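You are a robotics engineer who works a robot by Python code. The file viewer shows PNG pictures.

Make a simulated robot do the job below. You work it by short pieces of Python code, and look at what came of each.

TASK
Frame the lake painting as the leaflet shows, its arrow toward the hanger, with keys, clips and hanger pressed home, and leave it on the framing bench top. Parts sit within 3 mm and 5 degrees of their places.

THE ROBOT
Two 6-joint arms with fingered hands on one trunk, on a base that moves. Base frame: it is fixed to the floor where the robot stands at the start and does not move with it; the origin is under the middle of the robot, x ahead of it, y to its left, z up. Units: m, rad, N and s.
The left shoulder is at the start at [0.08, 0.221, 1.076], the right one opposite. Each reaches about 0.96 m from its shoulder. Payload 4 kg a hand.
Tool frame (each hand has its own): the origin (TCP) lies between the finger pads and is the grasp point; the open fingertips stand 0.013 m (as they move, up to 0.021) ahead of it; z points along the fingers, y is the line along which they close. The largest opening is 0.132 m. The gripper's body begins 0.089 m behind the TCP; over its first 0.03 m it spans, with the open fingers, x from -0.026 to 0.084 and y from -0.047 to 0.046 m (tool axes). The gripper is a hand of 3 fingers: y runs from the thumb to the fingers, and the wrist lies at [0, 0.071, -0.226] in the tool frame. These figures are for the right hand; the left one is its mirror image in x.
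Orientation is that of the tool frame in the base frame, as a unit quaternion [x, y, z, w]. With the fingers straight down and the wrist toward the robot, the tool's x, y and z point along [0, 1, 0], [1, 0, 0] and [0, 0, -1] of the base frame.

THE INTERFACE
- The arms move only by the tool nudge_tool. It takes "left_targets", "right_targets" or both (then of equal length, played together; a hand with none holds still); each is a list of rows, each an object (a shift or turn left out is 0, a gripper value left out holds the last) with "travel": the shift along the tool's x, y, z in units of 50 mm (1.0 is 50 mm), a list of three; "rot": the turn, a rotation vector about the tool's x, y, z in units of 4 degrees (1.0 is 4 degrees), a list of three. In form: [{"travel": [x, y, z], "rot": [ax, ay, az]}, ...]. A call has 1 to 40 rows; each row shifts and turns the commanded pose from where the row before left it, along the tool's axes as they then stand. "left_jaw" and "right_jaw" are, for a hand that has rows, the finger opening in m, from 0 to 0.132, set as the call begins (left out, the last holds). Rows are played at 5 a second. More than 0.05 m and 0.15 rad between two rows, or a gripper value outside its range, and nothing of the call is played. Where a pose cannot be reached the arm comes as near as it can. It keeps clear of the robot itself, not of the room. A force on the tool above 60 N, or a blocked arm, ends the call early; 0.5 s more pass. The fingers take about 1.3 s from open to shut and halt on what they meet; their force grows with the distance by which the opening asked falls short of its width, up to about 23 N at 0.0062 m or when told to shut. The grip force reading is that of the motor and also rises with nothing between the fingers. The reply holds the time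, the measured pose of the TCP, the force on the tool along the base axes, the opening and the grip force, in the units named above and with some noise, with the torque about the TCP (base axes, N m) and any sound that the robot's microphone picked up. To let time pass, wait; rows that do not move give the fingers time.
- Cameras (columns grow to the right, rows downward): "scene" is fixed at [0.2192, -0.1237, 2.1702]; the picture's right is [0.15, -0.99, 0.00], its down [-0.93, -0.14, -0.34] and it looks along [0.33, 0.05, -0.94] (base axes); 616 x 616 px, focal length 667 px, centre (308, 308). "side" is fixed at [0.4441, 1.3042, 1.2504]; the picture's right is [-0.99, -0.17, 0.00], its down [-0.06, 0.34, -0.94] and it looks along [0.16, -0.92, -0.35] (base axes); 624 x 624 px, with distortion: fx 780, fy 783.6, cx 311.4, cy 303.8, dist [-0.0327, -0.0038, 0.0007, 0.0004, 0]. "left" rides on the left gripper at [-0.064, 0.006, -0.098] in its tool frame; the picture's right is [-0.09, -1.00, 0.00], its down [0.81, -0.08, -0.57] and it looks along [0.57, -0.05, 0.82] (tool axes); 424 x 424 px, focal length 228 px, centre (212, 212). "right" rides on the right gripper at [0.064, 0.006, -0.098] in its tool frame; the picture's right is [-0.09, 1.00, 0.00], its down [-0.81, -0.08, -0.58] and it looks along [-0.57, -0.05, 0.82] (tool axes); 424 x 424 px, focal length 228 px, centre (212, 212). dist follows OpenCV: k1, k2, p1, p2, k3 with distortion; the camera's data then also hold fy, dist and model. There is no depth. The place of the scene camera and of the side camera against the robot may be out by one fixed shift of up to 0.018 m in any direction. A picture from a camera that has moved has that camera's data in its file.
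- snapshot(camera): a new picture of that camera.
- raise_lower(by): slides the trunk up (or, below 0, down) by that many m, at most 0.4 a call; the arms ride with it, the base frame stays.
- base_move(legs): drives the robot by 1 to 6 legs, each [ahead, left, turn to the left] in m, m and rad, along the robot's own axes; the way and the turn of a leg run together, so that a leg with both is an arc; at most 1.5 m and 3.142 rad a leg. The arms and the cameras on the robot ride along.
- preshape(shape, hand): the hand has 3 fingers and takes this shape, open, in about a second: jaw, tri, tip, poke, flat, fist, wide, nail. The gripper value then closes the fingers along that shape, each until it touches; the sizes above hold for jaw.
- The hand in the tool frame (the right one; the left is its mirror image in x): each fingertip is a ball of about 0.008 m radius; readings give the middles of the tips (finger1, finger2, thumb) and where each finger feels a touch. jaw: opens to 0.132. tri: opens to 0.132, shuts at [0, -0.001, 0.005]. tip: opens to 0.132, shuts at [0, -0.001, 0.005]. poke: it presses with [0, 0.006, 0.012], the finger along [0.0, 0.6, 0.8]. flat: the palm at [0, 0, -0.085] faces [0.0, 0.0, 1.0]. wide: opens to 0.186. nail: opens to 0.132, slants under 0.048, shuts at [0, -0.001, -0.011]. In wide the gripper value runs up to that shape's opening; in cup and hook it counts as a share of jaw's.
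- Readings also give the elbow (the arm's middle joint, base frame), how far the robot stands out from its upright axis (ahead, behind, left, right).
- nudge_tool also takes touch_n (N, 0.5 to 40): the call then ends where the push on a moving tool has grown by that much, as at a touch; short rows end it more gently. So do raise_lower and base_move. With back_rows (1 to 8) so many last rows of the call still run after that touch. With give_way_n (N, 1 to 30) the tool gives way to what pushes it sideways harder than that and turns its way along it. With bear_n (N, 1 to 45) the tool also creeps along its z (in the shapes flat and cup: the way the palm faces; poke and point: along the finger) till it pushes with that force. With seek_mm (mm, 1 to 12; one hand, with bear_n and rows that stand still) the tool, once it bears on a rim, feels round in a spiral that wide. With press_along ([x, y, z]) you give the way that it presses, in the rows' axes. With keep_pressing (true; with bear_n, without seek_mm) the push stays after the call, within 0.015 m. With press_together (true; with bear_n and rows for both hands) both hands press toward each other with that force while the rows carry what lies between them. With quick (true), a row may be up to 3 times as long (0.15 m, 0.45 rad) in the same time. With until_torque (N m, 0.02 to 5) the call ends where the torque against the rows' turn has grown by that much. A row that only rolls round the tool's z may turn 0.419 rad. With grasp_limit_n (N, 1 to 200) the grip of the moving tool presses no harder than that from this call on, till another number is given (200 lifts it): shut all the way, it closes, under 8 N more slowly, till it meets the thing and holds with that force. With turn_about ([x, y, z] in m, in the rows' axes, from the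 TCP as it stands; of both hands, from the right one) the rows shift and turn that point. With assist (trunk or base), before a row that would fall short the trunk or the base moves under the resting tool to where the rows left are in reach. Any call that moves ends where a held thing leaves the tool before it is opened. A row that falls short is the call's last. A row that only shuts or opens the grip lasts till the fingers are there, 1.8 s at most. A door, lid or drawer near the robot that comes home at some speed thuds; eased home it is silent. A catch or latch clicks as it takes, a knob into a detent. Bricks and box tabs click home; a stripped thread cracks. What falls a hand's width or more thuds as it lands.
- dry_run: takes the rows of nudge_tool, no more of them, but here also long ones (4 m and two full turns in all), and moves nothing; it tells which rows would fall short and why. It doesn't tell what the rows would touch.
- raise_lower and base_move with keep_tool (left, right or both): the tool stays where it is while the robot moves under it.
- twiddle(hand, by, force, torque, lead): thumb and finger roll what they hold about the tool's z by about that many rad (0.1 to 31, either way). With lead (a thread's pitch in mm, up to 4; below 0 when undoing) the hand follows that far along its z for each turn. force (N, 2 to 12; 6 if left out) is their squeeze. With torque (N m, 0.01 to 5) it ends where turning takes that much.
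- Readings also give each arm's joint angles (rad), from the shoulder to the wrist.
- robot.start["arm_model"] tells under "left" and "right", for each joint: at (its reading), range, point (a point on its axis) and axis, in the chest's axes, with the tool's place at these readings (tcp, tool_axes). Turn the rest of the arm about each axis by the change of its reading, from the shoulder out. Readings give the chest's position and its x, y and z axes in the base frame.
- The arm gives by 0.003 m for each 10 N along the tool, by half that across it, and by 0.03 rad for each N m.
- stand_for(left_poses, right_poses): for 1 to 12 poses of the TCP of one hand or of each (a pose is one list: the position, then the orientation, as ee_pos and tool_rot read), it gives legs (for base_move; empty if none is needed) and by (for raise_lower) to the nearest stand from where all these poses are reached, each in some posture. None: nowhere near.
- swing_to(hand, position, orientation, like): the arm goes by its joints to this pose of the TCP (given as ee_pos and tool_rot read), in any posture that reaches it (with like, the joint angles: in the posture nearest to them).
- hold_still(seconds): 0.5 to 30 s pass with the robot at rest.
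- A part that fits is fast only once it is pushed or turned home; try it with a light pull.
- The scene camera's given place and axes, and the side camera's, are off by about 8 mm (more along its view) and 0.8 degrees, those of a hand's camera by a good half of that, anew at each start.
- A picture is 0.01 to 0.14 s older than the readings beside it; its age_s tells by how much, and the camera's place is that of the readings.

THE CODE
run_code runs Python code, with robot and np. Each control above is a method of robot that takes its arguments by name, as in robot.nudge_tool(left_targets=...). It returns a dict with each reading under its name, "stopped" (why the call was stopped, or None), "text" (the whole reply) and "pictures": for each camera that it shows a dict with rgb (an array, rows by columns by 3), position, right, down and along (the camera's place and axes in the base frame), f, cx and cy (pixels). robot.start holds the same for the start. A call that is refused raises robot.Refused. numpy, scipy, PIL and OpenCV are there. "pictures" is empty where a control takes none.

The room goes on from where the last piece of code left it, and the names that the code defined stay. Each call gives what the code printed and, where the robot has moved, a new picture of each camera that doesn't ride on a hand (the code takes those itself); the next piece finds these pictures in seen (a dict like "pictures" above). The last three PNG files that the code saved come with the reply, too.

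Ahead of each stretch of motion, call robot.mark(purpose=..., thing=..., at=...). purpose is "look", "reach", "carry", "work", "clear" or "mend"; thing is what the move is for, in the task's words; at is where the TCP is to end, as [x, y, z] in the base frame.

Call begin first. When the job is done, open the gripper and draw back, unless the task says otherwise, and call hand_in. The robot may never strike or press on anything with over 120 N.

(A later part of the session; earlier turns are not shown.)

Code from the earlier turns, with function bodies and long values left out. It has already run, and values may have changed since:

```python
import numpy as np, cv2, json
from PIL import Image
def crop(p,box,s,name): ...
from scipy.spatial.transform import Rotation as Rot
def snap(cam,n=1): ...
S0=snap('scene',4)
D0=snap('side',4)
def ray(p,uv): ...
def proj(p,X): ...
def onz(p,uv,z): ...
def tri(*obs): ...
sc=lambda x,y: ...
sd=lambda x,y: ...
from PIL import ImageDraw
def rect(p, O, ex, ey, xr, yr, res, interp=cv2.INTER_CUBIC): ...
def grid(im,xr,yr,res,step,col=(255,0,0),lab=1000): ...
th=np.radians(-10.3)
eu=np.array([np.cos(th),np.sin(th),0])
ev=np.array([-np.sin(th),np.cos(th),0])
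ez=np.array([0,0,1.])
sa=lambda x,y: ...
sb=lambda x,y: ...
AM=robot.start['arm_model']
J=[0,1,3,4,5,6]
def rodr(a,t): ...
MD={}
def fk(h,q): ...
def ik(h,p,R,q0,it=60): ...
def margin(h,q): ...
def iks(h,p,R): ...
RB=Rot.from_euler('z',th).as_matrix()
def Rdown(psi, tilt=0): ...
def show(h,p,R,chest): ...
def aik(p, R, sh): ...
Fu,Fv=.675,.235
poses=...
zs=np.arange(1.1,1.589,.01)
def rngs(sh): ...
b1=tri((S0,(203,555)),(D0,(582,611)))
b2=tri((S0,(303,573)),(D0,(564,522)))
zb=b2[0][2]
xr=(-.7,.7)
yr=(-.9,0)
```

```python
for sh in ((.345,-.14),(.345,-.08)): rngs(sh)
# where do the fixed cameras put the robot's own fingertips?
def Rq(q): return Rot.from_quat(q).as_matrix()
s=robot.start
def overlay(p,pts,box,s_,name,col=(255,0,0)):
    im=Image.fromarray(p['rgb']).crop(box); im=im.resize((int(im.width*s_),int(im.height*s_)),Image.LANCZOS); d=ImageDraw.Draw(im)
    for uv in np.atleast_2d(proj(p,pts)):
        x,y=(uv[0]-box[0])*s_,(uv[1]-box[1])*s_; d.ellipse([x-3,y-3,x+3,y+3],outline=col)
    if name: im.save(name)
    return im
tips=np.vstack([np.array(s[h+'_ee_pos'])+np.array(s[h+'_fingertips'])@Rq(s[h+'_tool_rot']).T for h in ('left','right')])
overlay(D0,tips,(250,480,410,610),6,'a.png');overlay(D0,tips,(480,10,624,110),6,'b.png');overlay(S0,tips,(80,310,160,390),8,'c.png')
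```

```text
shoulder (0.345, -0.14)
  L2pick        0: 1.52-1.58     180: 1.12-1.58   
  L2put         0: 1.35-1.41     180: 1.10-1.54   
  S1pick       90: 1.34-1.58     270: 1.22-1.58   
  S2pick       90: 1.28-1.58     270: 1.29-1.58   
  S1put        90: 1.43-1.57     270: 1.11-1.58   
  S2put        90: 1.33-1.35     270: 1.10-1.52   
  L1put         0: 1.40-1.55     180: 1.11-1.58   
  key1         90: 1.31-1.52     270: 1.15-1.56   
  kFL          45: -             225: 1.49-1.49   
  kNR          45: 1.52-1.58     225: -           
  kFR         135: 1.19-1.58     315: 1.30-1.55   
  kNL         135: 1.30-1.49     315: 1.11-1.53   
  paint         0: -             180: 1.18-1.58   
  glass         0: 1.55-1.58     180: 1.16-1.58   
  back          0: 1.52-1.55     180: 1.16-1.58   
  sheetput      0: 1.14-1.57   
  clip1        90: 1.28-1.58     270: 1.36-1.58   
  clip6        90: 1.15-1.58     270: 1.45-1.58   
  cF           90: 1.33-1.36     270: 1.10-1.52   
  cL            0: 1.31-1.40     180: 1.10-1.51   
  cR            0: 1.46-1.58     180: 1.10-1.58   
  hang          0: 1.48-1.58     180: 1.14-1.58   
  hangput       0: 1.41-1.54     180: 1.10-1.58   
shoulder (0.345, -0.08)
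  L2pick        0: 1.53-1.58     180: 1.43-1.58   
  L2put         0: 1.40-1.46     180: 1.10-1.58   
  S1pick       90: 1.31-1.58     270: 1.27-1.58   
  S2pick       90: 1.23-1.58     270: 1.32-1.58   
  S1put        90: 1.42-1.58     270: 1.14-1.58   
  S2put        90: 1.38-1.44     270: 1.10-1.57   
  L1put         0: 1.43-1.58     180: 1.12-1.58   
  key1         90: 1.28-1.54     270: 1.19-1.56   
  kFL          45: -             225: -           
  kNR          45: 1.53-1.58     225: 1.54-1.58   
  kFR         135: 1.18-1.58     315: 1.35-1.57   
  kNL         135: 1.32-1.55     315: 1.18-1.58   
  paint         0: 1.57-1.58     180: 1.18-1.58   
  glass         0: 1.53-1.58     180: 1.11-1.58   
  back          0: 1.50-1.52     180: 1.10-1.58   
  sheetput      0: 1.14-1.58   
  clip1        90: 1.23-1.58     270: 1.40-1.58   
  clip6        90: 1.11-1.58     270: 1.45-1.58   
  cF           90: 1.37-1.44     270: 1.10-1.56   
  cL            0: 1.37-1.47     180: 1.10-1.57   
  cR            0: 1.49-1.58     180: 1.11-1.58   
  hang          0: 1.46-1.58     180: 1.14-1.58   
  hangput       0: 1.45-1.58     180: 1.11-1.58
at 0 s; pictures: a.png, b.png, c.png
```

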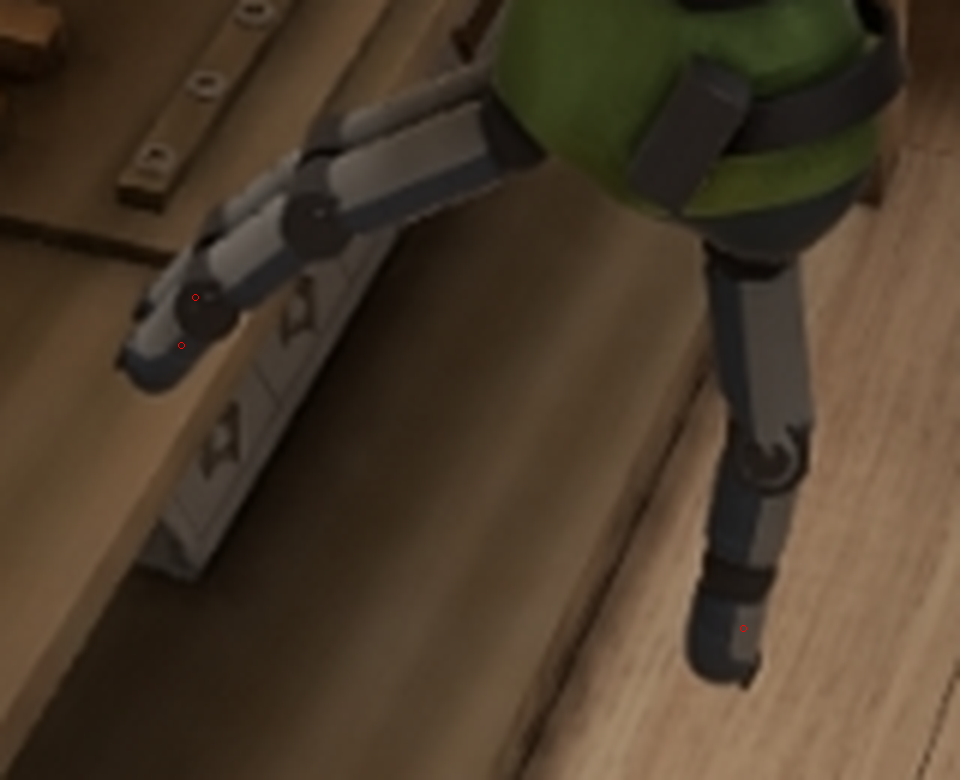

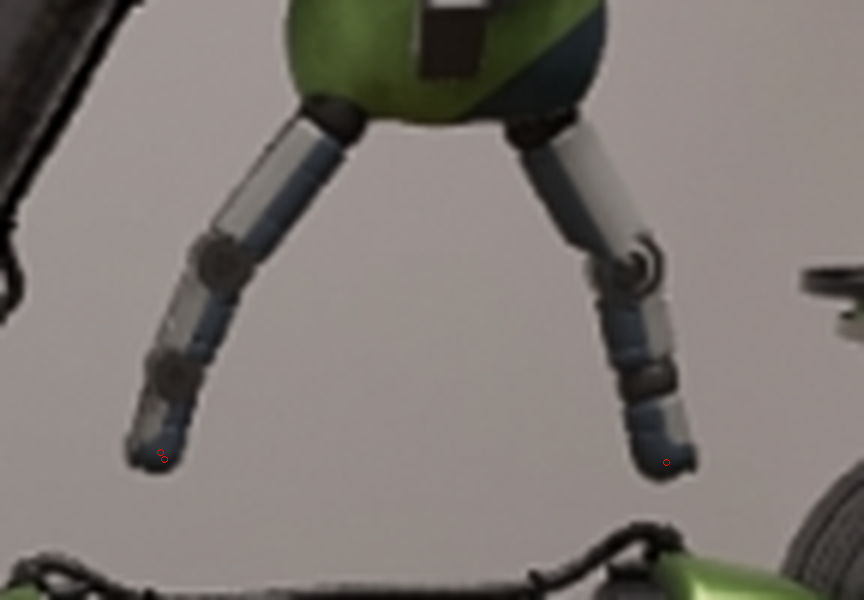

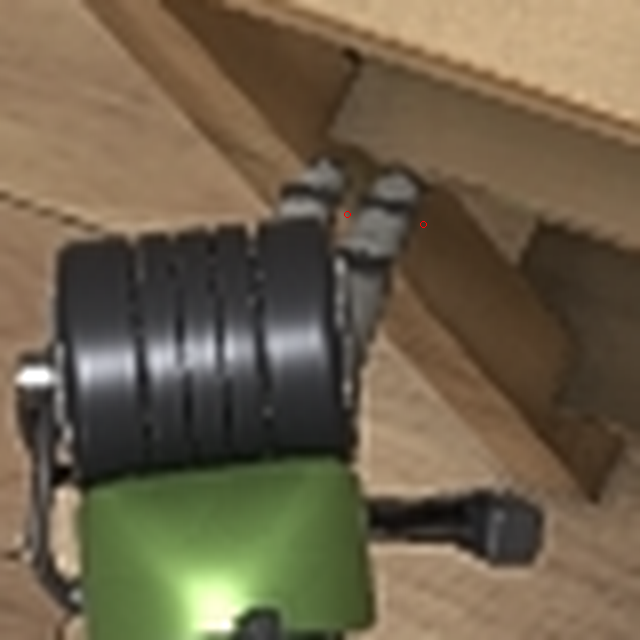

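```python
from scipy.spatial.transform import Slerp
from scipy.optimize import least_squares
ST={'r':robot.start}; LOG=[]
def upd(r):
    ST['r']=r; LOG.append({k:v for k,v in r.items() if k!='pictures'}); return r
def pose(h,r=None):
    r=r or ST['r']; return RB.T@np.array(r[h+'_ee_pos']),RB.T@Rq(r[h+'_tool_rot'])
def jq(h): return np.array(ST['r'][h+'_joint angles'])[J]
def chest():
    r=ST['r']; return RB.T@np.array(r['chest position']),RB.T@Rot.from_matrix(np.array(r['chest axes']).T).as_matrix()
def fkB(h,q):
    c,C=chest(); p,R,_,_=fk(h,q); return c+C@p,C@R
def ikB(h,p,R,q0):
    c,C=chest(); return ik(h,C.T@(p-c),C.T@R,q0)
def rows_from(ps,Rs):
    out=[]
    for i in range(1,len(ps)):
        out.append({'travel':(Rs[i-1].T@(ps[i]-ps[i-1])/.05).tolist(),'rot':(Rot.from_matrix(Rs[i-1].T@Rs[i]).as_rotvec()/np.radians(4)).tolist()})
    return out
def resample(ps,Rs,ds=.04,dr=.13,ease=True,n=None):
    ps=np.array(ps);RR=Rot.from_matrix(np.array(Rs))
    c=np.maximum(np.linalg.norm(np.diff(ps,axis=0),axis=1)/ds,(RR[:-1].inv()*RR[1:]).magnitude()/dr)+1e-9
    s=np.r_[0,np.cumsum(c)]
    n=n or max(1,int(np.ceil(s[-1]+(1.6 if ease and s[-1]>1.5 else 0))))
    w=np.ones(n)
    if ease and n>=4: w[0]=.55;w[-1]=.3;w[-2]=.7 if n>4 else 1
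    t=np.r_[0,np.cumsum(w)]/w.sum()*s[-1]; t[-1]=s[-1]; t=np.clip(t,0,s[-1])
    return np.stack([np.interp(t,s,ps[:,i]) for i in range(3)],1),Slerp(s,RR)(t).as_matrix()
def dense(wps,blend=.03):
    # wps: list of (p,R); corners are rounded
    P=[np.array(wps[0][0],float)];Rs=[wps[0][1]]
    def lerp(a,b,t): return a[0]+(np.array(b[0])-a[0])*t, a[1]@Rot.from_rotvec(t*Rot.from_matrix(a[1].T@b[1]).as_rotvec()).as_matrix()
    W=[(np.array(p,float),R) for p,R in wps]; cur=W[0]
    for i in range(1,len(W)):
        if i<len(W)-1:
            l0=np.linalg.norm(W[i][0]-W[i-1][0])+1e-9;l1=np.linalg.norm(W[i+1][0]-W[i][0])+1e-9
            a=lerp(W[i],W[i-1],min(.5,blend/l0)); b=lerp(W[i],W[i+1],min(.5,blend/l1))
        else: a=W[i];b=None
        for t in np.linspace(0,1,21)[1:]:
            x=lerp(cur,a,t);P.append(x[0]);Rs.append(x[1])
        if b is not None:
            for t in np.linspace(0,1,13)[1:]:
                x=lerp(lerp(a,W[i],t),lerp(W[i],b,t),t);P.append(x[0]);Rs.append(x[1])
            cur=b
    return P,Rs
def check(h,ps,Rs,verbose=False):
    q=jq(h);mm=[];em=0;dq=0
    for p,R in zip(ps,Rs):
        q2,e=ikB(h,p,R,q); dq=max(dq,np.abs(q2-q).max()); q=q2; mm.append(margin(h,q)); em=max(em,e)
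        if verbose: print(p,q,round(e,4))
    print('check',h,'rows',len(ps)-1,'min margins',np.min(mm,0).round(2),'ik err %.4f'%em,'max dq %.2f'%dq,'end q',q.round(2))
    return np.min(mm),em
def psi_of(R): return np.degrees(np.arctan2(R[1,1],R[0,1]))
def rep(h='right',r=None):
    r=r or ST['r'];p,R=pose(h,r)
    print('t',r.get('time'),h,'p',p,'psi %.2f'%psi_of(R),'z',R[:,2],'F',RB.T@np.array(r[h+'_wrist_force']),'w',r[h+'_width'],'grip',r[h+'_finger_force'],'stopped',r['stopped'])
    ex={k:v for k,v in r.items() if k not in robot.start and k not in ('pictures',)}
    if ex: print('   ',ex)
def mark(purpose,thing,p): robot.mark(purpose=purpose,thing=thing,at=[round(float(x),4) for x in RB@np.array(p)])
def Rz(a): return Rot.from_euler('z',a,degrees=True).as_matrix()
# left arm: joint-space path to a ready pose beside the work place
c,C=chest()
qs=iks('left',np.array([.335,.48,-.37]),Rdown(170)); print(qs)
q1=[q for q in qs if q[4]<0][0]; q0=jq('left')
T=np.linspace(0,1,60); L=[fkB('left',q0+(q1-q0)*t) for t in T]
for (p,R) in L[::6]: print(p, (p+R@[0,.082,.013]), (p+R@[0,-.084,.013]), p+R@[-.084,0,-.1])
for i in range(3):
    p=robot.snapshot(camera='right')['pictures']['right']; print(p['position'],p['along'],p['right'],p['age_s'])
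print(robot.start['text'])
```

```text
[array([ 0.9656,  0.0861,  2.3079, -2.4599,  1.9622, -0.7311]), array([ 0.9657,  0.0863,  2.3074,  0.6817, -1.962 ,  2.4102])]
[0.4907 0.4967 0.5329] [0.5686 0.5098 0.5585] [0.4218 0.4896 0.4835] [0.4673 0.3916 0.6069]
[0.4775 0.5335 0.5562] [0.544  0.5692 0.5907] [0.4203 0.5069 0.4992] [0.4794 0.4244 0.6279]
[0.4549 0.5653 0.5786] [0.5032 0.6196 0.6188] [0.4151 0.5228 0.5167] [0.4827 0.4616 0.6529]
[0.4253 0.5898 0.599 ] [0.4505 0.6568 0.6411] [0.4066 0.5364 0.5356] [0.4757 0.5006 0.6799]
[0.3917 0.6054 0.6168] [0.3917 0.6782 0.6566] [0.3959 0.5467 0.5554] [0.4583 0.5382 0.7068]
[0.3572 0.6114 0.6322] [0.3325 0.6831 0.6661] [0.3838 0.5533 0.5762] [0.4314 0.5716 0.732 ]
[0.3245 0.6082 0.646 ] [0.2781 0.6723 0.671 ] [0.3712 0.5561 0.5978] [0.3971 0.5984 0.7541]
[0.2959 0.5967 0.6594] [0.2322 0.648  0.6738] [0.359  0.555  0.6206] [0.358  0.6167 0.7725]
[0.2727 0.5785 0.6735] [0.1973 0.613  0.6772] [0.3475 0.5503 0.6446] [0.317  0.6256 0.787 ]
[0.2554 0.5551 0.6898] [0.1741 0.5709 0.6836] [0.3371 0.5423 0.6701] [0.2766 0.6248 0.7982]
[ 0.2702 -0.1493  1.2265] [-0.0522 -0.573  -0.8179] [ 0.9959 -0.091   0.0002] 0.046
[ 0.2702 -0.1493  1.2265] [-0.0522 -0.573  -0.8179] [ 0.9959 -0.091   0.0002] 0.046
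[ 0.2702 -0.1493  1.2265] [-0.0522 -0.573  -0.8179] [ 0.9959 -0.091   0.0002] 0.046
time: 0.0
left_ee_pos: [0.5738, 0.4023, 0.5298]
left_tool_rot: [0.686, 0.685, 0.224, 0.104]
left_wrist_force: [-0.3, 0.0, 0.3]
left_torque: [-0.01, 0.03, 0.0]
left_width: 0.1319
left_finger_force: 0.1
left_shape: jaw
left_fingertips: [[-0.0122, 0.0746, 0.005], [0.0114, 0.0739, 0.0051], [0.0005, -0.0754, 0.0032]]
left_joint angles: [0.3, 0.258, 0.0, 1.536, -0.23, -1.962, -0.311]
left_elbow: [0.2053, 0.2613, 0.7246]
right_ee_pos: [0.265, -0.2121, 1.1316]
right_tool_rot: [0.708, 0.707, -0.001, -0.001]
right_wrist_force: [-0.2, 0.2, -0.2]
right_torque: [0.0, -0.01, 0.01]
right_width: 0.1318
right_finger_force: 0.0
right_shape: jaw
right_fingertips: [[0.0114, 0.0739, 0.0053], [-0.0123, 0.0738, 0.005], [0.0, -0.0751, 0.0043]]
right_joint angles: [-0.031, 1.363, 0.0, 2.251, -0.023, 1.972, 0.016]
right_elbow: [0.4531, -0.2066, 1.0364]
trunk travel left (down, up): [-0.328, 0.512]
robot x, y, heading: [-0.0073, 0.0025, 0.004]
stands out: [0.654, 0.29, 0.424, 0.294]
chest position: [0.0027, 0.0007, 1.0768]
chest axes: [[1.0, 0.0, -0.0028], [0.0, 1.0, -0.0004], [0.0028, 0.0004, 1.0]]
at 0 s; pictures: none, as the robot has not moved
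```

```python
q1=np.array([.95,.1,2.25,.65,-1.88,2.4])
def prog(t): 
    s=t*t*(3-2*t); return np.array([s,1-(1-t)**2,1-(1-t)**1.5,s,t,t**1.3])
L=[fkB('left',q0+(q1-q0)*prog(t)) for t in T]
p,R=pose('left')
print(max((pp+RR@[0,.082,.013])[0] for pp,RR in L[6:]), [np.round(pp+RR@[0,.082,.013],3) for pp,RR in L[:24:4]])
ps,Rs=resample([x[0] for x in L],[x[1] for x in L]); rows=rows_from(ps,Rs); print(len(rows))
print(robot.dry_run(left_targets=rows)['text'])
mark('clear','left hand away from the framing bench leg',ps[-1])
r=upd(robot.nudge_tool(left_targets=rows)); rep('left'); print(ps[-1],jq('left')); print(r['pictures'].keys())
if r['stopped'] is None:
    p,R=pose('right'); mark('reach','first long rail',p+[0,0,.30])
    r=upd(robot.raise_lower(by=.30)); print(r['text'])
```

```text
0.5608710310816627 [array([0.569, 0.51 , 0.558]), array([0.565, 0.525, 0.583]), array([0.555, 0.549, 0.608]), array([0.536, 0.577, 0.632]), array([0.51 , 0.607, 0.655]), array([0.476, 0.635, 0.673])]
26
every row is in reach
left fingertips at the last pose, as now bent (base frame): [[0.285, 0.518, 0.689], [0.282, 0.494, 0.689], [0.431, 0.485, 0.693]]
t 6.4 left p [0.2623 0.5519 0.695 ] psi -177.74 z [ 0.0159  0.0231 -0.9996] F [ 0.5456 -0.2058  0.5   ] w 0.1319 grip 0.0 stopped None
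    {"left joints allow a turn about the tool's z of": [0.175, -0.698]}
[0.261  0.5509 0.6967] [ 0.949  0.099  2.253  0.649 -1.88   2.398]
dict_keys([])
time: 10.6
left_ee_pos: [0.3577, 0.4964, 0.9945]
left_tool_rot: [-0.656, 0.755, 0.001, 0.014]
left_wrist_force: [0.4, -1.4, 0.2]
left_torque: [0.01, -0.02, 0.02]
left_width: 0.1319
left_finger_force: 0.0
left_shape: jaw
left_fingertips: [[-0.0122, 0.0746, 0.005], [0.0114, 0.0739, 0.0051], [0.0005, -0.0754, 0.0032]]
left_joint angles: [0.949, 0.098, 0.0, 2.251, 0.648, -1.878, 2.396]
left_elbow: [0.1245, 0.2795, 1.0047]
right_ee_pos: [0.2659, -0.2113, 1.4304]
right_tool_rot: [0.708, 0.707, -0.001, 0.0]
right_wrist_force: [-0.4, 0.8, 0.1]
right_torque: [0.01, 0.01, 0.01]
right_width: 0.1318
right_finger_force: 0.1
right_shape: jaw
right_fingertips: [[0.0114, 0.0739, 0.0053], [-0.0123, 0.0738, 0.005], [0.0, -0.0751, 0.0043]]
right_joint angles: [-0.031, 1.36, 0.0, 2.251, -0.021, 1.974, 0.016]
right_elbow: [0.4536, -0.207, 1.3313]
trunk travel left (down, up): [-0.628, 0.212]
robot x, y, heading: [-0.0073, 0.0025, 0.004]
stands out: [0.527, 0.29, 0.584, 0.294]
chest position: [0.0021, 0.0002, 1.3758]
chest axes: [[1.0, 0.0, -0.0021], [0.0, 1.0, -0.0006], [0.0021, 0.0006, 1.0]]
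at 11 s; pictures: scene, side
```

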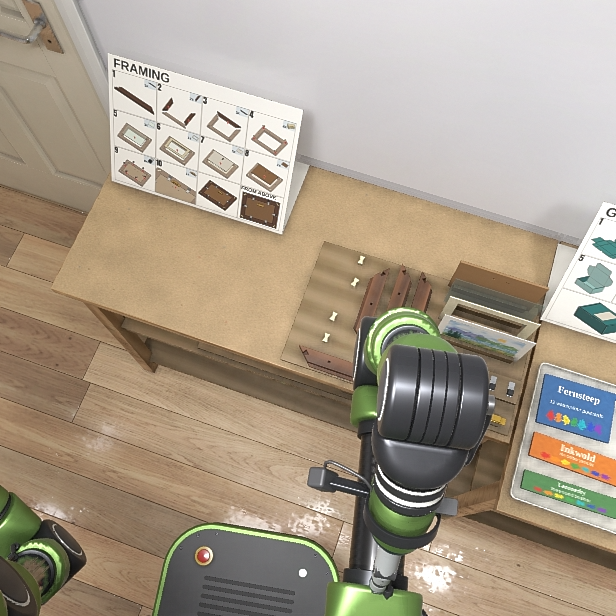

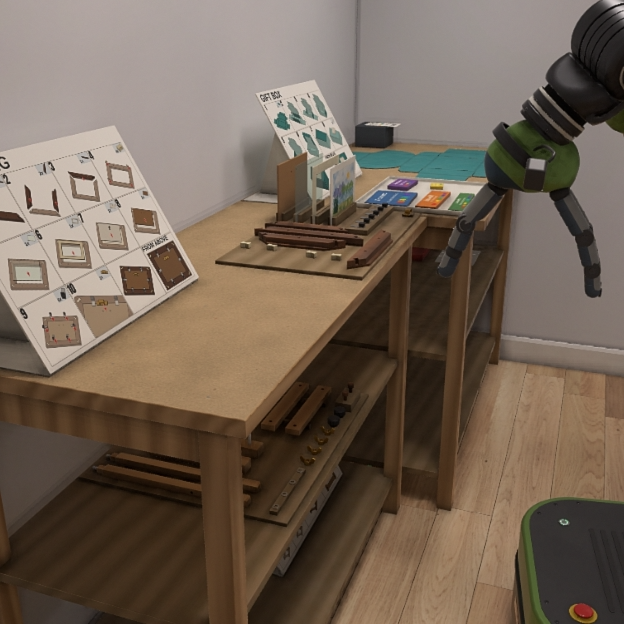

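```python
tgt=RB@np.array([.26,.08,0]); a=th-0.0
V=np.array([[np.sin(a)/a,-(1-np.cos(a))/a],[(1-np.cos(a))/a,np.sin(a)/a]])
leg=np.linalg.solve(V,tgt[:2]-[.002,0]); print(leg,a)
mark('reach','first long rail',[.52,-.13,1.43])
r=upd(robot.base_move(legs=[[float(leg[0]),float(leg[1]),float(a)]])); print(r['text']); print(chest()); rep('left'); rep()
c,C=chest(); print(iks('right',C.T@(np.array([.594,-.06,.95])-c),C.T@Rdown(180)))
```

```text
[0.2645 0.0562] -0.17976891295541594
time: 13.2
left_ee_pos: [0.7128, 0.4534, 0.9941]
left_tool_rot: [-0.584, 0.812, 0.0, 0.013]
left_wrist_force: [0.2, -0.5, 0.1]
left_torque: [0.03, 0.01, 0.04]
left_width: 0.1319
left_finger_force: 0.1
left_shape: jaw
left_fingertips: [[-0.0122, 0.0746, 0.005], [0.0114, 0.0739, 0.0051], [0.0005, -0.0754, 0.0032]]
left_joint angles: [0.948, 0.099, 0.0, 2.253, 0.648, -1.88, 2.4]
left_elbow: [0.4416, 0.2842, 1.0047]
right_ee_pos: [0.4936, -0.2258, 1.4305]
right_tool_rot: [0.768, 0.64, -0.002, -0.002]
right_wrist_force: [-1.6, 0.6, -1.1]
right_torque: [0.05, 0.02, -0.01]
right_width: 0.1318
right_finger_force: 0.0
right_shape: jaw
right_fingertips: [[0.0114, 0.0739, 0.0053], [-0.0123, 0.0738, 0.005], [0.0, -0.0751, 0.0043]]
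right_joint angles: [-0.031, 1.361, 0.0, 2.25, -0.021, 1.974, 0.016]
right_elbow: [0.6781, -0.2561, 1.3342]
trunk travel left (down, up): [-0.628, 0.212]
robot x, y, heading: [0.2712, 0.0296, -0.183]
stands out: [0.528, 0.29, 0.584, 0.294]
chest position: [0.2736, 0.0317, 1.3745]
chest axes: [[0.9832, -0.1825, -0.0033], [0.1825, 0.9832, -0.0008], [0.0034, 0.0002, 1.0]]
(array([0.2635, 0.0801, 1.3745]), array([[ 1.    ,  0.0038,  0.0033],
       [-0.0038,  1.    ,  0.0008],
       [-0.0033, -0.0008,  1.    ]]))
t 13.2 left p [0.6202 0.5735 0.9941] psi 171.74 z [ 0.018   0.0187 -0.9997] F [ 0.2862 -0.4562  0.1   ] w 0.1319 grip 0.1 stopped None
t 13.2 right p [ 0.526  -0.1339  1.4305] psi -0.09 z [-0.0056 -0.0005 -1.    ] F [-1.6815  0.3042 -1.1   ] w 0.1318 grip 0.0 stopped None
[array([-0.4208, -0.3734,  2.5517, -0.2635, -1.5248, -2.8019]), array([-0.4207, -0.3737,  2.5517,  2.8781,  1.5245,  0.3398])]
at 13 s; pictures: scene, side
```

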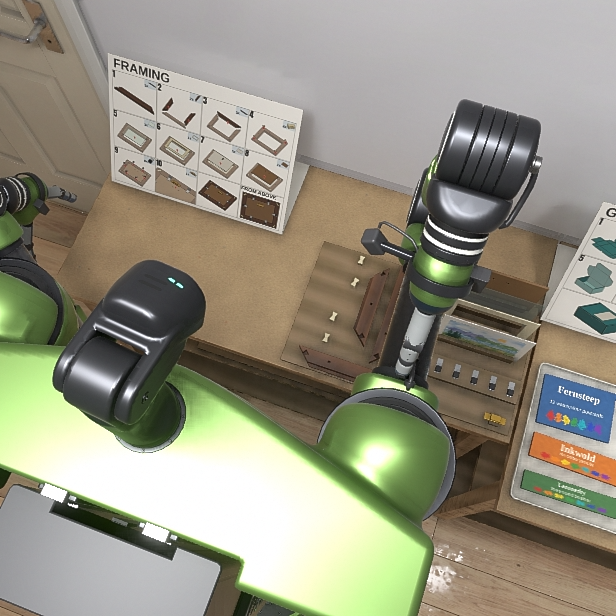

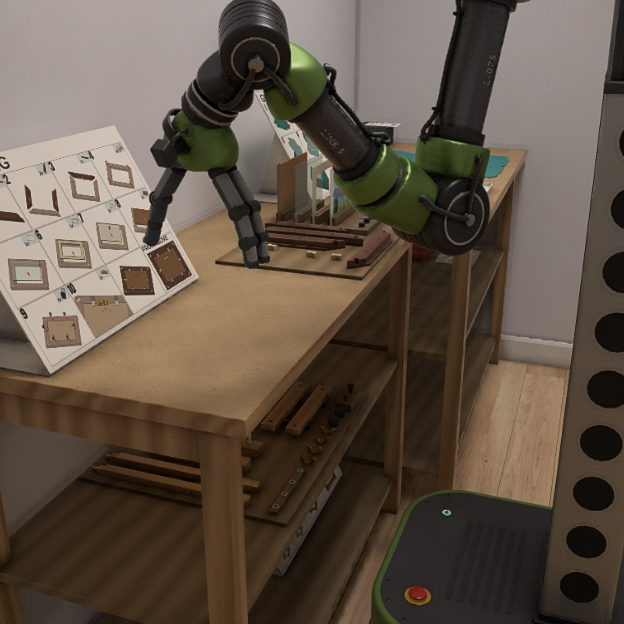

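```python
q0=jq('right'); p0,R0=pose('right')
tp=np.array([.63,-.04,.99]); tR=Rdown(165)
for q1 in iks('right',C.T@(tp-c),C.T@tR):
    print(q1)
    for t in np.linspace(0,1,11):
        q=q0+(q1-q0)*t; p,R=fkB('right',q); d=(tp-p0)/np.linalg.norm(tp-p0); e=p-p0; P=c+fk('right',q)[2]@C.T
        print('  ',p,'dev %.2f'%np.linalg.norm(e-d*np.clip(e@d,0,np.linalg.norm(tp-p0))),R[:,2],'wrist',P[4])
```

```text
[-0.4979 -0.1382  2.5047 -0.4689 -1.7919 -2.6267]
   [ 0.5227 -0.1344  1.4302] dev 0.00 [-0.0008 -0.0012 -1.    ] wrist [ 0.5936 -0.1344  1.6558]
   [ 0.4516 -0.0965  1.4522] dev 0.09 [-0.4907  0.1707 -0.8544] wrist [ 0.6235 -0.1203  1.6128]
   [ 0.4183 -0.0614  1.5179] dev 0.16 [-0.8369  0.3153 -0.4475] wrist [ 0.6457 -0.1043  1.5667]
   [ 0.4447 -0.0274  1.5964] dev 0.21 [-0.8945  0.4381  0.0894] wrist [ 0.6598 -0.0873  1.5188]
   [0.5305 0.0072 1.6475] dev 0.26 [-0.6274  0.5494  0.5518] wrist [ 0.666  -0.0705  1.47  ]
   [0.6513 0.0408 1.6373] dev 0.30 [-0.1361  0.6464  0.7508] wrist [ 0.6643 -0.0548  1.4215]
   [0.7667 0.0672 1.5523] dev 0.34 [0.3816 0.7032 0.5999] wrist [ 0.6552 -0.0413  1.3742]
   [0.8355 0.0768 1.4063] dev 0.35 [0.7168 0.6791 0.1584] wrist [ 0.6396 -0.0306  1.3291]
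   [0.8325 0.0617 1.2355] dev 0.29 [ 0.7417  0.5432 -0.3935] wrist [ 0.6181 -0.0235  1.2872]
   [0.7566 0.0203 1.0846] dev 0.16 [ 0.4612  0.3001 -0.835 ] wrist [ 0.5918 -0.0205  1.2492]
   [ 0.63 -0.04  0.99] dev 0.00 [ 0.  0. -1.] wrist [ 0.5618 -0.0218  1.2157]
[-0.4979 -0.1385  2.5047  2.6728  1.7917  0.5151]
   [ 0.5227 -0.1344  1.4302] dev 0.00 [-0.0008 -0.0012 -1.    ] wrist [ 0.5936 -0.1344  1.6558]
   [ 0.5312 -0.1745  1.402 ] dev 0.05 [-0.1086 -0.1652 -0.9803] wrist [ 0.6235 -0.1203  1.6128]
   [ 0.5529 -0.2102  1.3768] dev 0.09 [-0.1484 -0.3257 -0.9337] wrist [ 0.6457 -0.1043  1.5667]
   [ 0.5866 -0.2358  1.3501] dev 0.13 [-0.1227 -0.4586 -0.8801] wrist [ 0.6599 -0.0873  1.5188]
   [ 0.6277 -0.2469  1.3174] dev 0.16 [-0.0466 -0.5438 -0.8379] wrist [ 0.666  -0.0704  1.47  ]
   [ 0.669  -0.2411  1.276 ] dev 0.18 [ 0.0548 -0.5688 -0.8207] wrist [ 0.6643 -0.0548  1.4214]
   [ 0.7025 -0.2184  1.2249] dev 0.18 [ 0.1509 -0.5306 -0.8341] wrist [ 0.6553 -0.0412  1.3741]
   [ 0.7201 -0.1815  1.166 ] dev 0.17 [ 0.2116 -0.4366 -0.8744] wrist [ 0.6396 -0.0305  1.329 ]
   [ 0.7155 -0.1353  1.1031] dev 0.13 [ 0.2129 -0.3024 -0.9291] wrist [ 0.618  -0.0234  1.2871]
   [ 0.6853 -0.086   1.0421] dev 0.08 [ 0.142  -0.1494 -0.9785] wrist [ 0.5917 -0.0204  1.249 ]
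   [ 0.63 -0.04  0.99] dev 0.00 [-0. -0. -1.] wrist [ 0.5617 -0.0217  1.2156]
at 13 s; pictures: none, as the robot has not moved
```

```python
def like7(q): return [float(x) for x in (q[0],q[1],0,q[2],q[3],q[4],q[5])]
def swing(h,p,R,q):
    return upd(robot.swing_to(hand=h,position=(RB@p).tolist(),orientation=Rot.from_matrix(RB@R).as_quat().tolist(),like=like7(q)))
qA=[q for q in iks('right',C.T@(tp-c),C.T@tR) if q[4]<0][0]
mark('reach','first long rail',tp)
try:
    r=swing('right',tp,tR,qA); rep(); print(jq('right'))
except robot.Refused as e: print('refused',e)
```

```text
t 19.9 right p [ 0.6294 -0.0403  0.9895] psi 164.88 z [ 0.0014 -0.0015 -1.    ] F [-0.4741 -0.1878  0.5   ] w 0.1318 grip 0.0 stopped None
[-0.499 -0.141  2.505 -0.471 -1.789 -2.625]
at 20 s; pictures: scene, side
```

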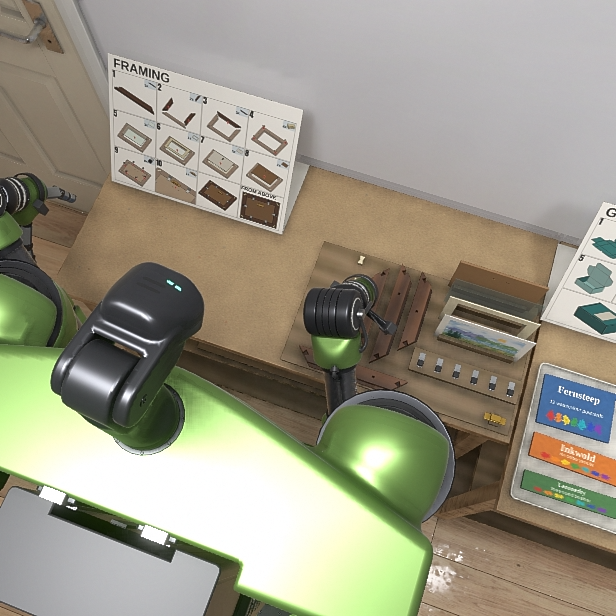

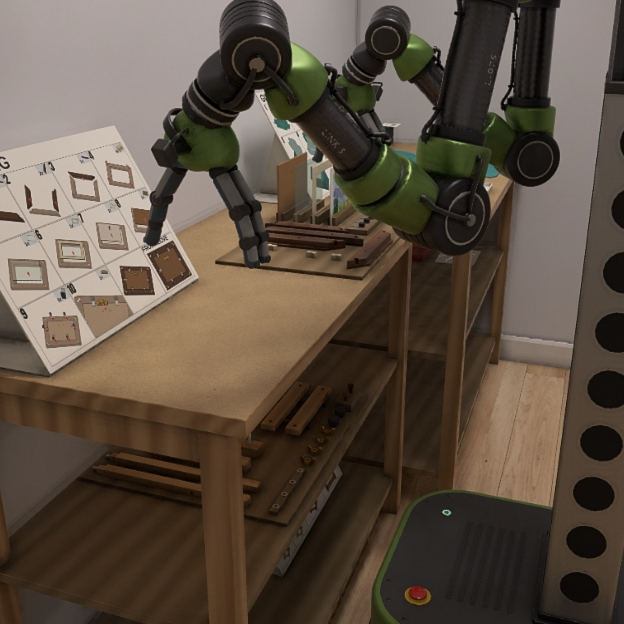

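```python
def toB(p):
    q=dict(p)
    for k in ('position','right','down','along'): q[k]=RB.T@np.array(p[k])
    return q
V={}
def look(name,h='right',n=2):
    p=toB(snap(h,n)); p['tp'],p['tR']=pose(h); p['tips']=np.array(ST['r'][h+'_fingertips']); p['h']=h; p['w']=ST['r'][h+'_width']; p['shape']=ST['r'][h+'_shape']
    V[name]=p; return p
def camR(p): return Rot.from_matrix(np.stack([p['right'],p['down'],p['along']],1)).as_matrix()
p=look('a0'); crop(p,(0,0,424,424),3,'a.png')
print(p['tR'].T@(p['position']-p['tp']),p['tR'].T@camR(p))
s=robot.start;q=toB(s['pictures']['right']);tp0,tR0=pose('right',s); print(tR0.T@(q['position']-tp0),tR0.T@camR(q))
p=look('l0','left'); crop(p,(0,0,424,424),3,'b.png')
print(p['tR'].T@(p['position']-p['tp']),p['tR'].T@camR(p))
```

```text
[ 0.0634  0.0061 -0.0975] [[-0.0928 -0.8144 -0.5728]
 [ 0.9957 -0.0758 -0.0535]
 [ 0.0001 -0.5753  0.8179]]
[ 0.0628  0.0048 -0.0949] [[-0.0896 -0.8146 -0.5731]
 [ 0.996  -0.075  -0.0491]
 [-0.003  -0.5752  0.818 ]]
[-0.0634  0.0051 -0.0983] [[-0.093   0.8146  0.5725]
 [-0.9957 -0.0754 -0.0544]
 [-0.0012 -0.5751  0.8181]]
at 20 s; pictures: a.png, b.png
```

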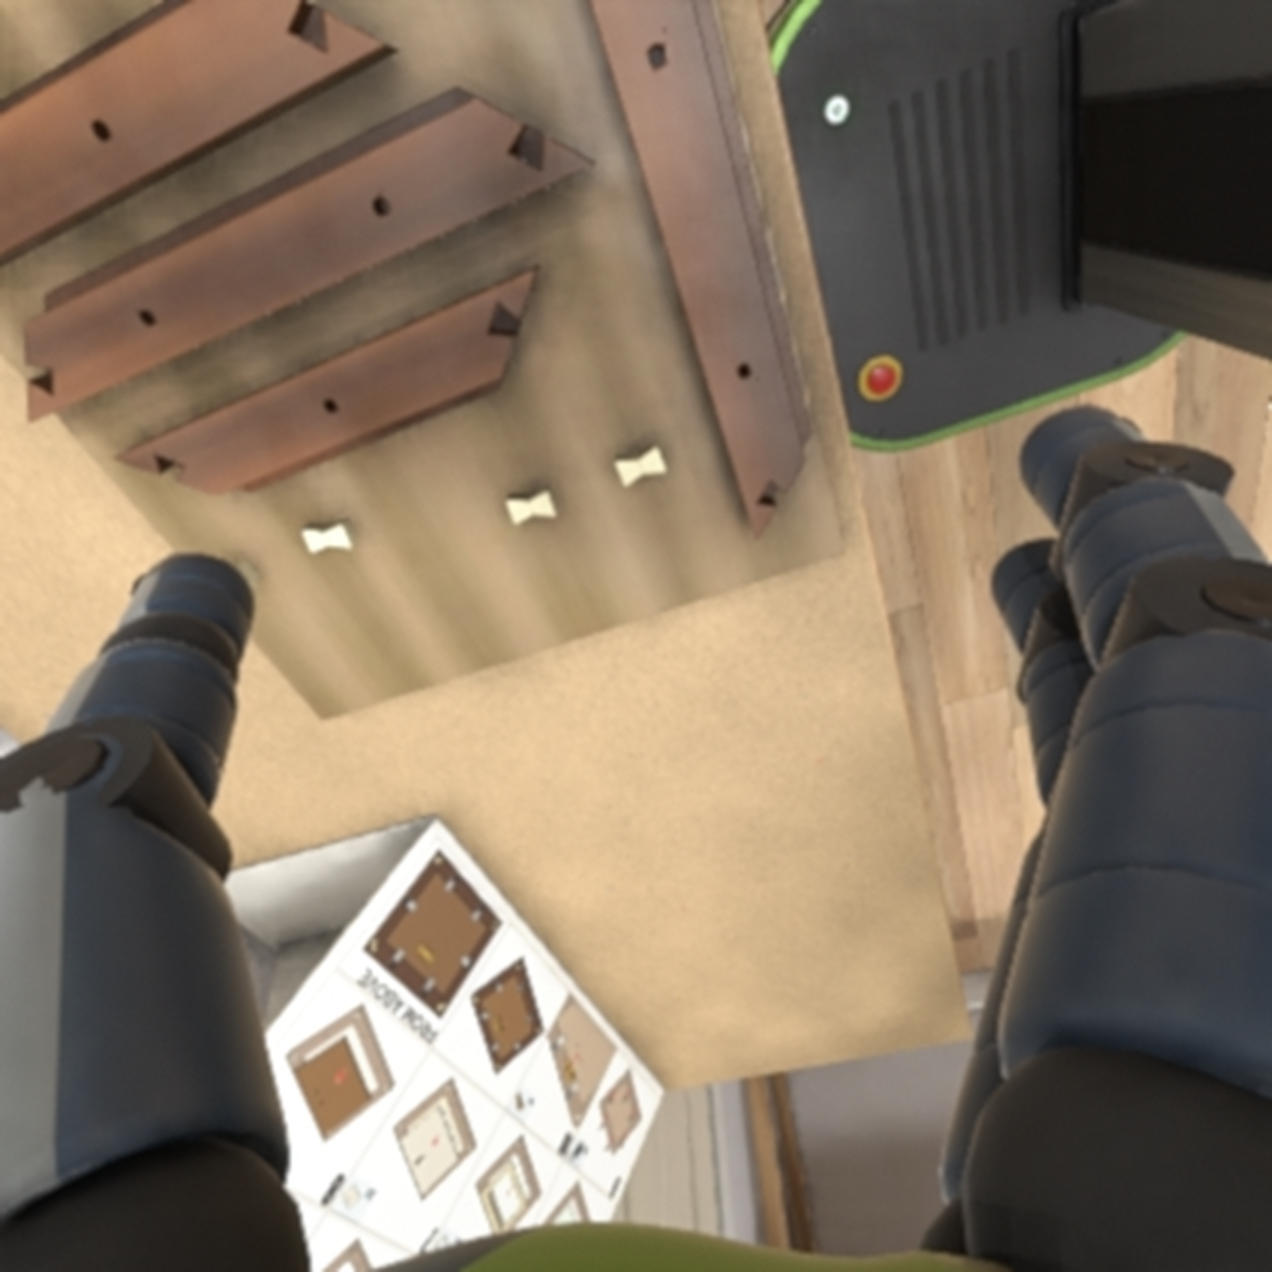

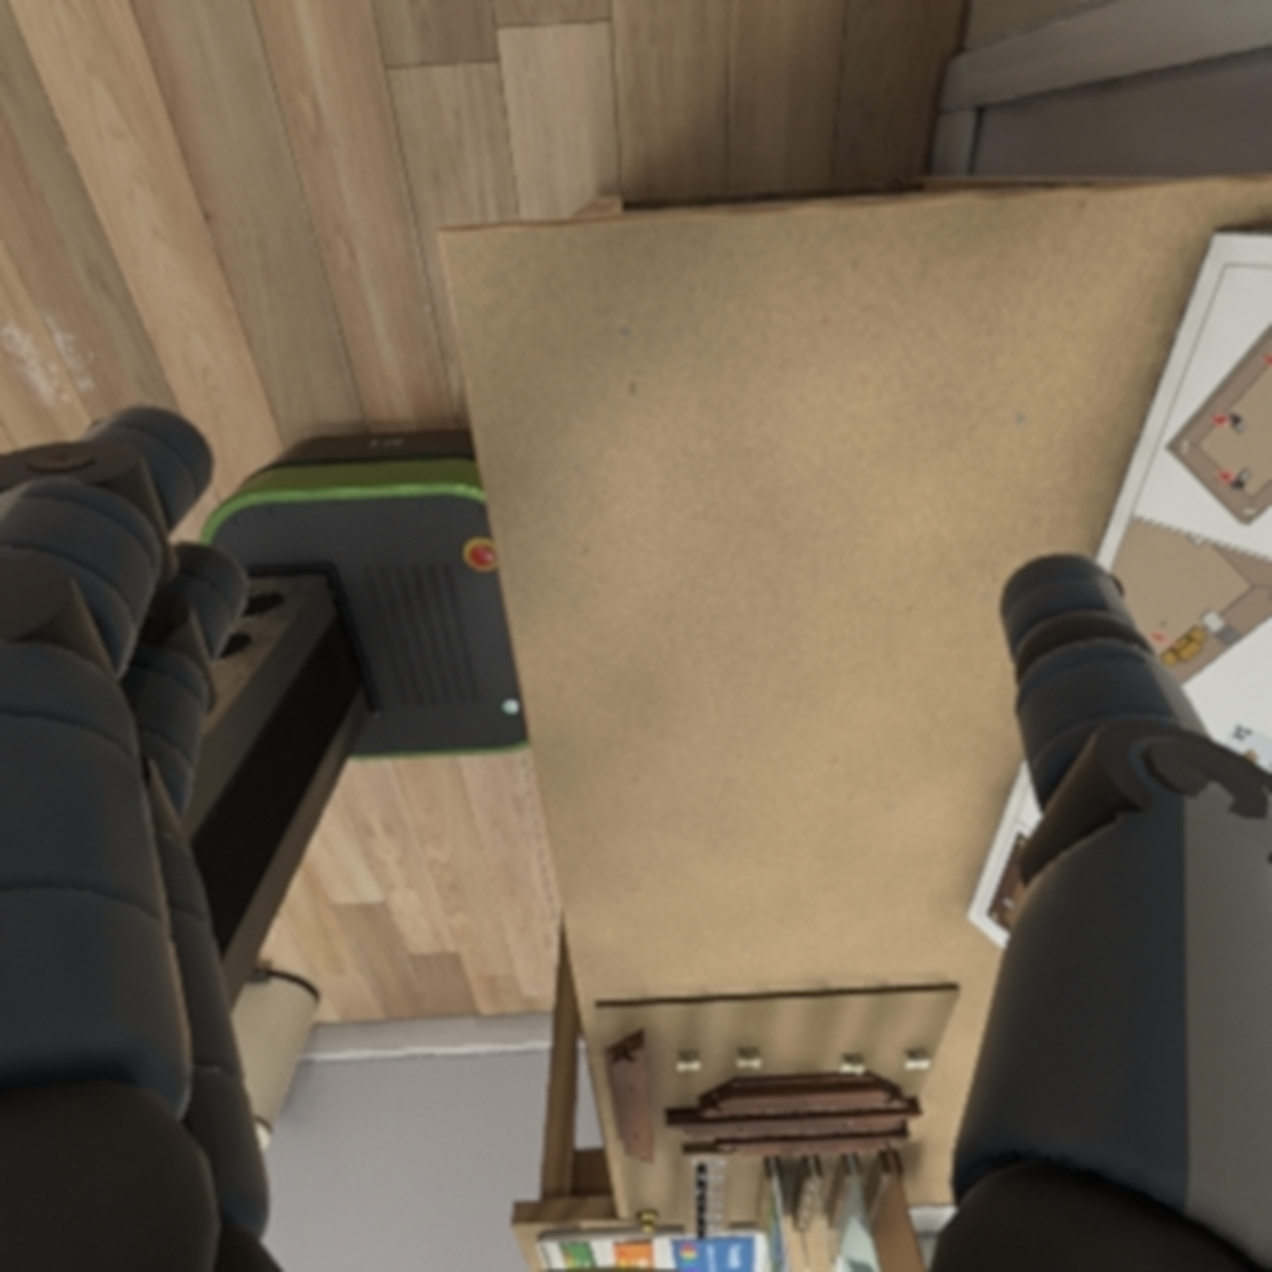

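```python
def top(p,z,ur,vr,res,step=.01,name=None,lines=None,gain=1):
    xr=(-vr[1],-vr[0]);yr=(-ur[1],-ur[0])
    im=rect(p,[0,0,z],[0,-1,0],[-1,0,0],xr,yr,res)
    if gain!=1: im=np.clip(im.astype(float)*gain,0,255).astype(np.uint8)
    if step: im=grid(im,xr,yr,res,step,col=(0,0,255),lab=-1000)
    if lines is not None:
        I=Image.fromarray(im);d=ImageDraw.Draw(I)
        for a,b in lines:
            a,b=[onz(p,proj(p,x),z) for x in (a,b)]
            d.line([((-a[1]-xr[0])/res,(-a[0]-yr[0])/res),((-b[1]-xr[0])/res,(-b[0]-yr[0])/res)],fill=(0,255,0))
        im=np.array(I)
    if name: Image.fromarray(im).save(name)
    return im
top(V['a0'],.827,(.55,.88),(-.18,.11),.00025,.02,'a.png');
```

```text
at 20 s; pictures: a.png
```

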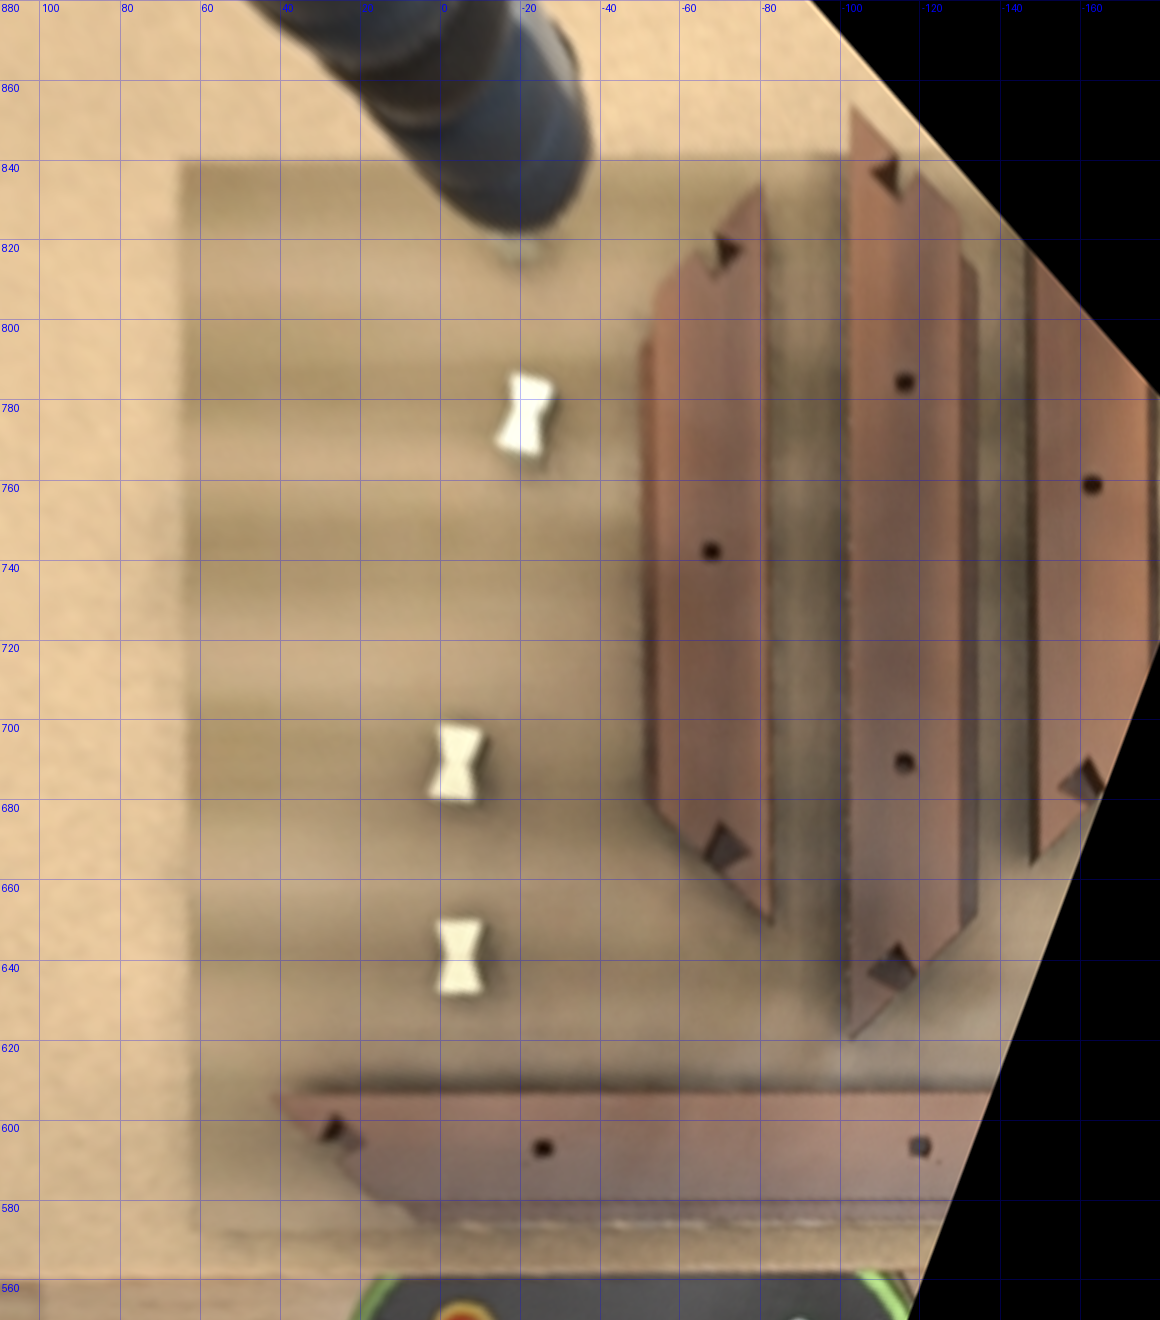

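```python
def plan(wps,h='right',blend=.03,ds=.04,dr=.13,ease=True,n=None,start=None):
    P,Rs=dense([start or pose(h)]+list(wps),blend); return resample(P,Rs,ds,dr,ease,n)
def go(wps,h='right',jaw=None,blend=.03,ds=.04,dr=.13,ease=True,n=None,still=0,force=False,quiet=False,**kw):
    ps,Rs=plan(wps,h,blend,ds,dr,ease,n)
    m,e=check(h,ps,Rs)
    if (m<0.0 or e>.002) and not force: raise RuntimeError('path not in reach')
    rows=rows_from(ps,Rs)+[{'travel':[0,0,0],'rot':[0,0,0]}]*still
    if jaw is not None: kw[h+'_jaw']=float(jaw)
    while rows:
        r=upd(robot.nudge_tool(**{h+'_targets':rows[:40]},**kw)); rows=rows[40:]
        if r['stopped']: break
    rep(h); p,R=pose(h); print('   err mm',((p-ps[-1])*1000).round(1),'deg',np.degrees(Rot.from_matrix(R@Rs[-1].T).as_rotvec()).round(2))
    return r
mark('reach','first long rail',[.593,-.073,.83])
go([([.593,-.073,.878],Rdown(180))],jaw=.05)
p=look('a1'); crop(p,(0,0,424,424),3,'a.png'); print(p['tips'])
print(p['tR'].T@(p['position']-p['tp']),p['tR'].T@camR(p))
top(p,.827,(.55,.80),(-.18,.11),.0002,.02,'b.png');
```

```text
check right rows 5 min margins [1.37 0.67 0.07 2.39 0.22 0.22] ik err 0.0000 max dq 0.15 end q [-0.36 -0.48  2.39 -0.24 -1.25 -2.79]
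t 21.4 right p [ 0.5944 -0.072   0.8792] psi 179.91 z [-0.0072  0.0008 -1.    ] F [-0.0984 -0.0179 -0.2   ] w 0.0538 grip 12.3 stopped None
    {"right joints allow a turn about the tool's z of": [1.222, -0.175]}
   err mm [1.4 1.  1.2] deg [ 0.04  0.41 -0.09]
[[ 0.0122  0.0345  0.005 ]
 [-0.012   0.0351  0.0047]
 [ 0.0007 -0.0351  0.004 ]]
[ 0.0647  0.0076 -0.096 ] [[-0.0926 -0.8153 -0.5717]
 [ 0.9957 -0.0744 -0.0552]
 [ 0.0025 -0.5743  0.8186]]
at 21 s; pictures: scene, side, a.png, b.png
```

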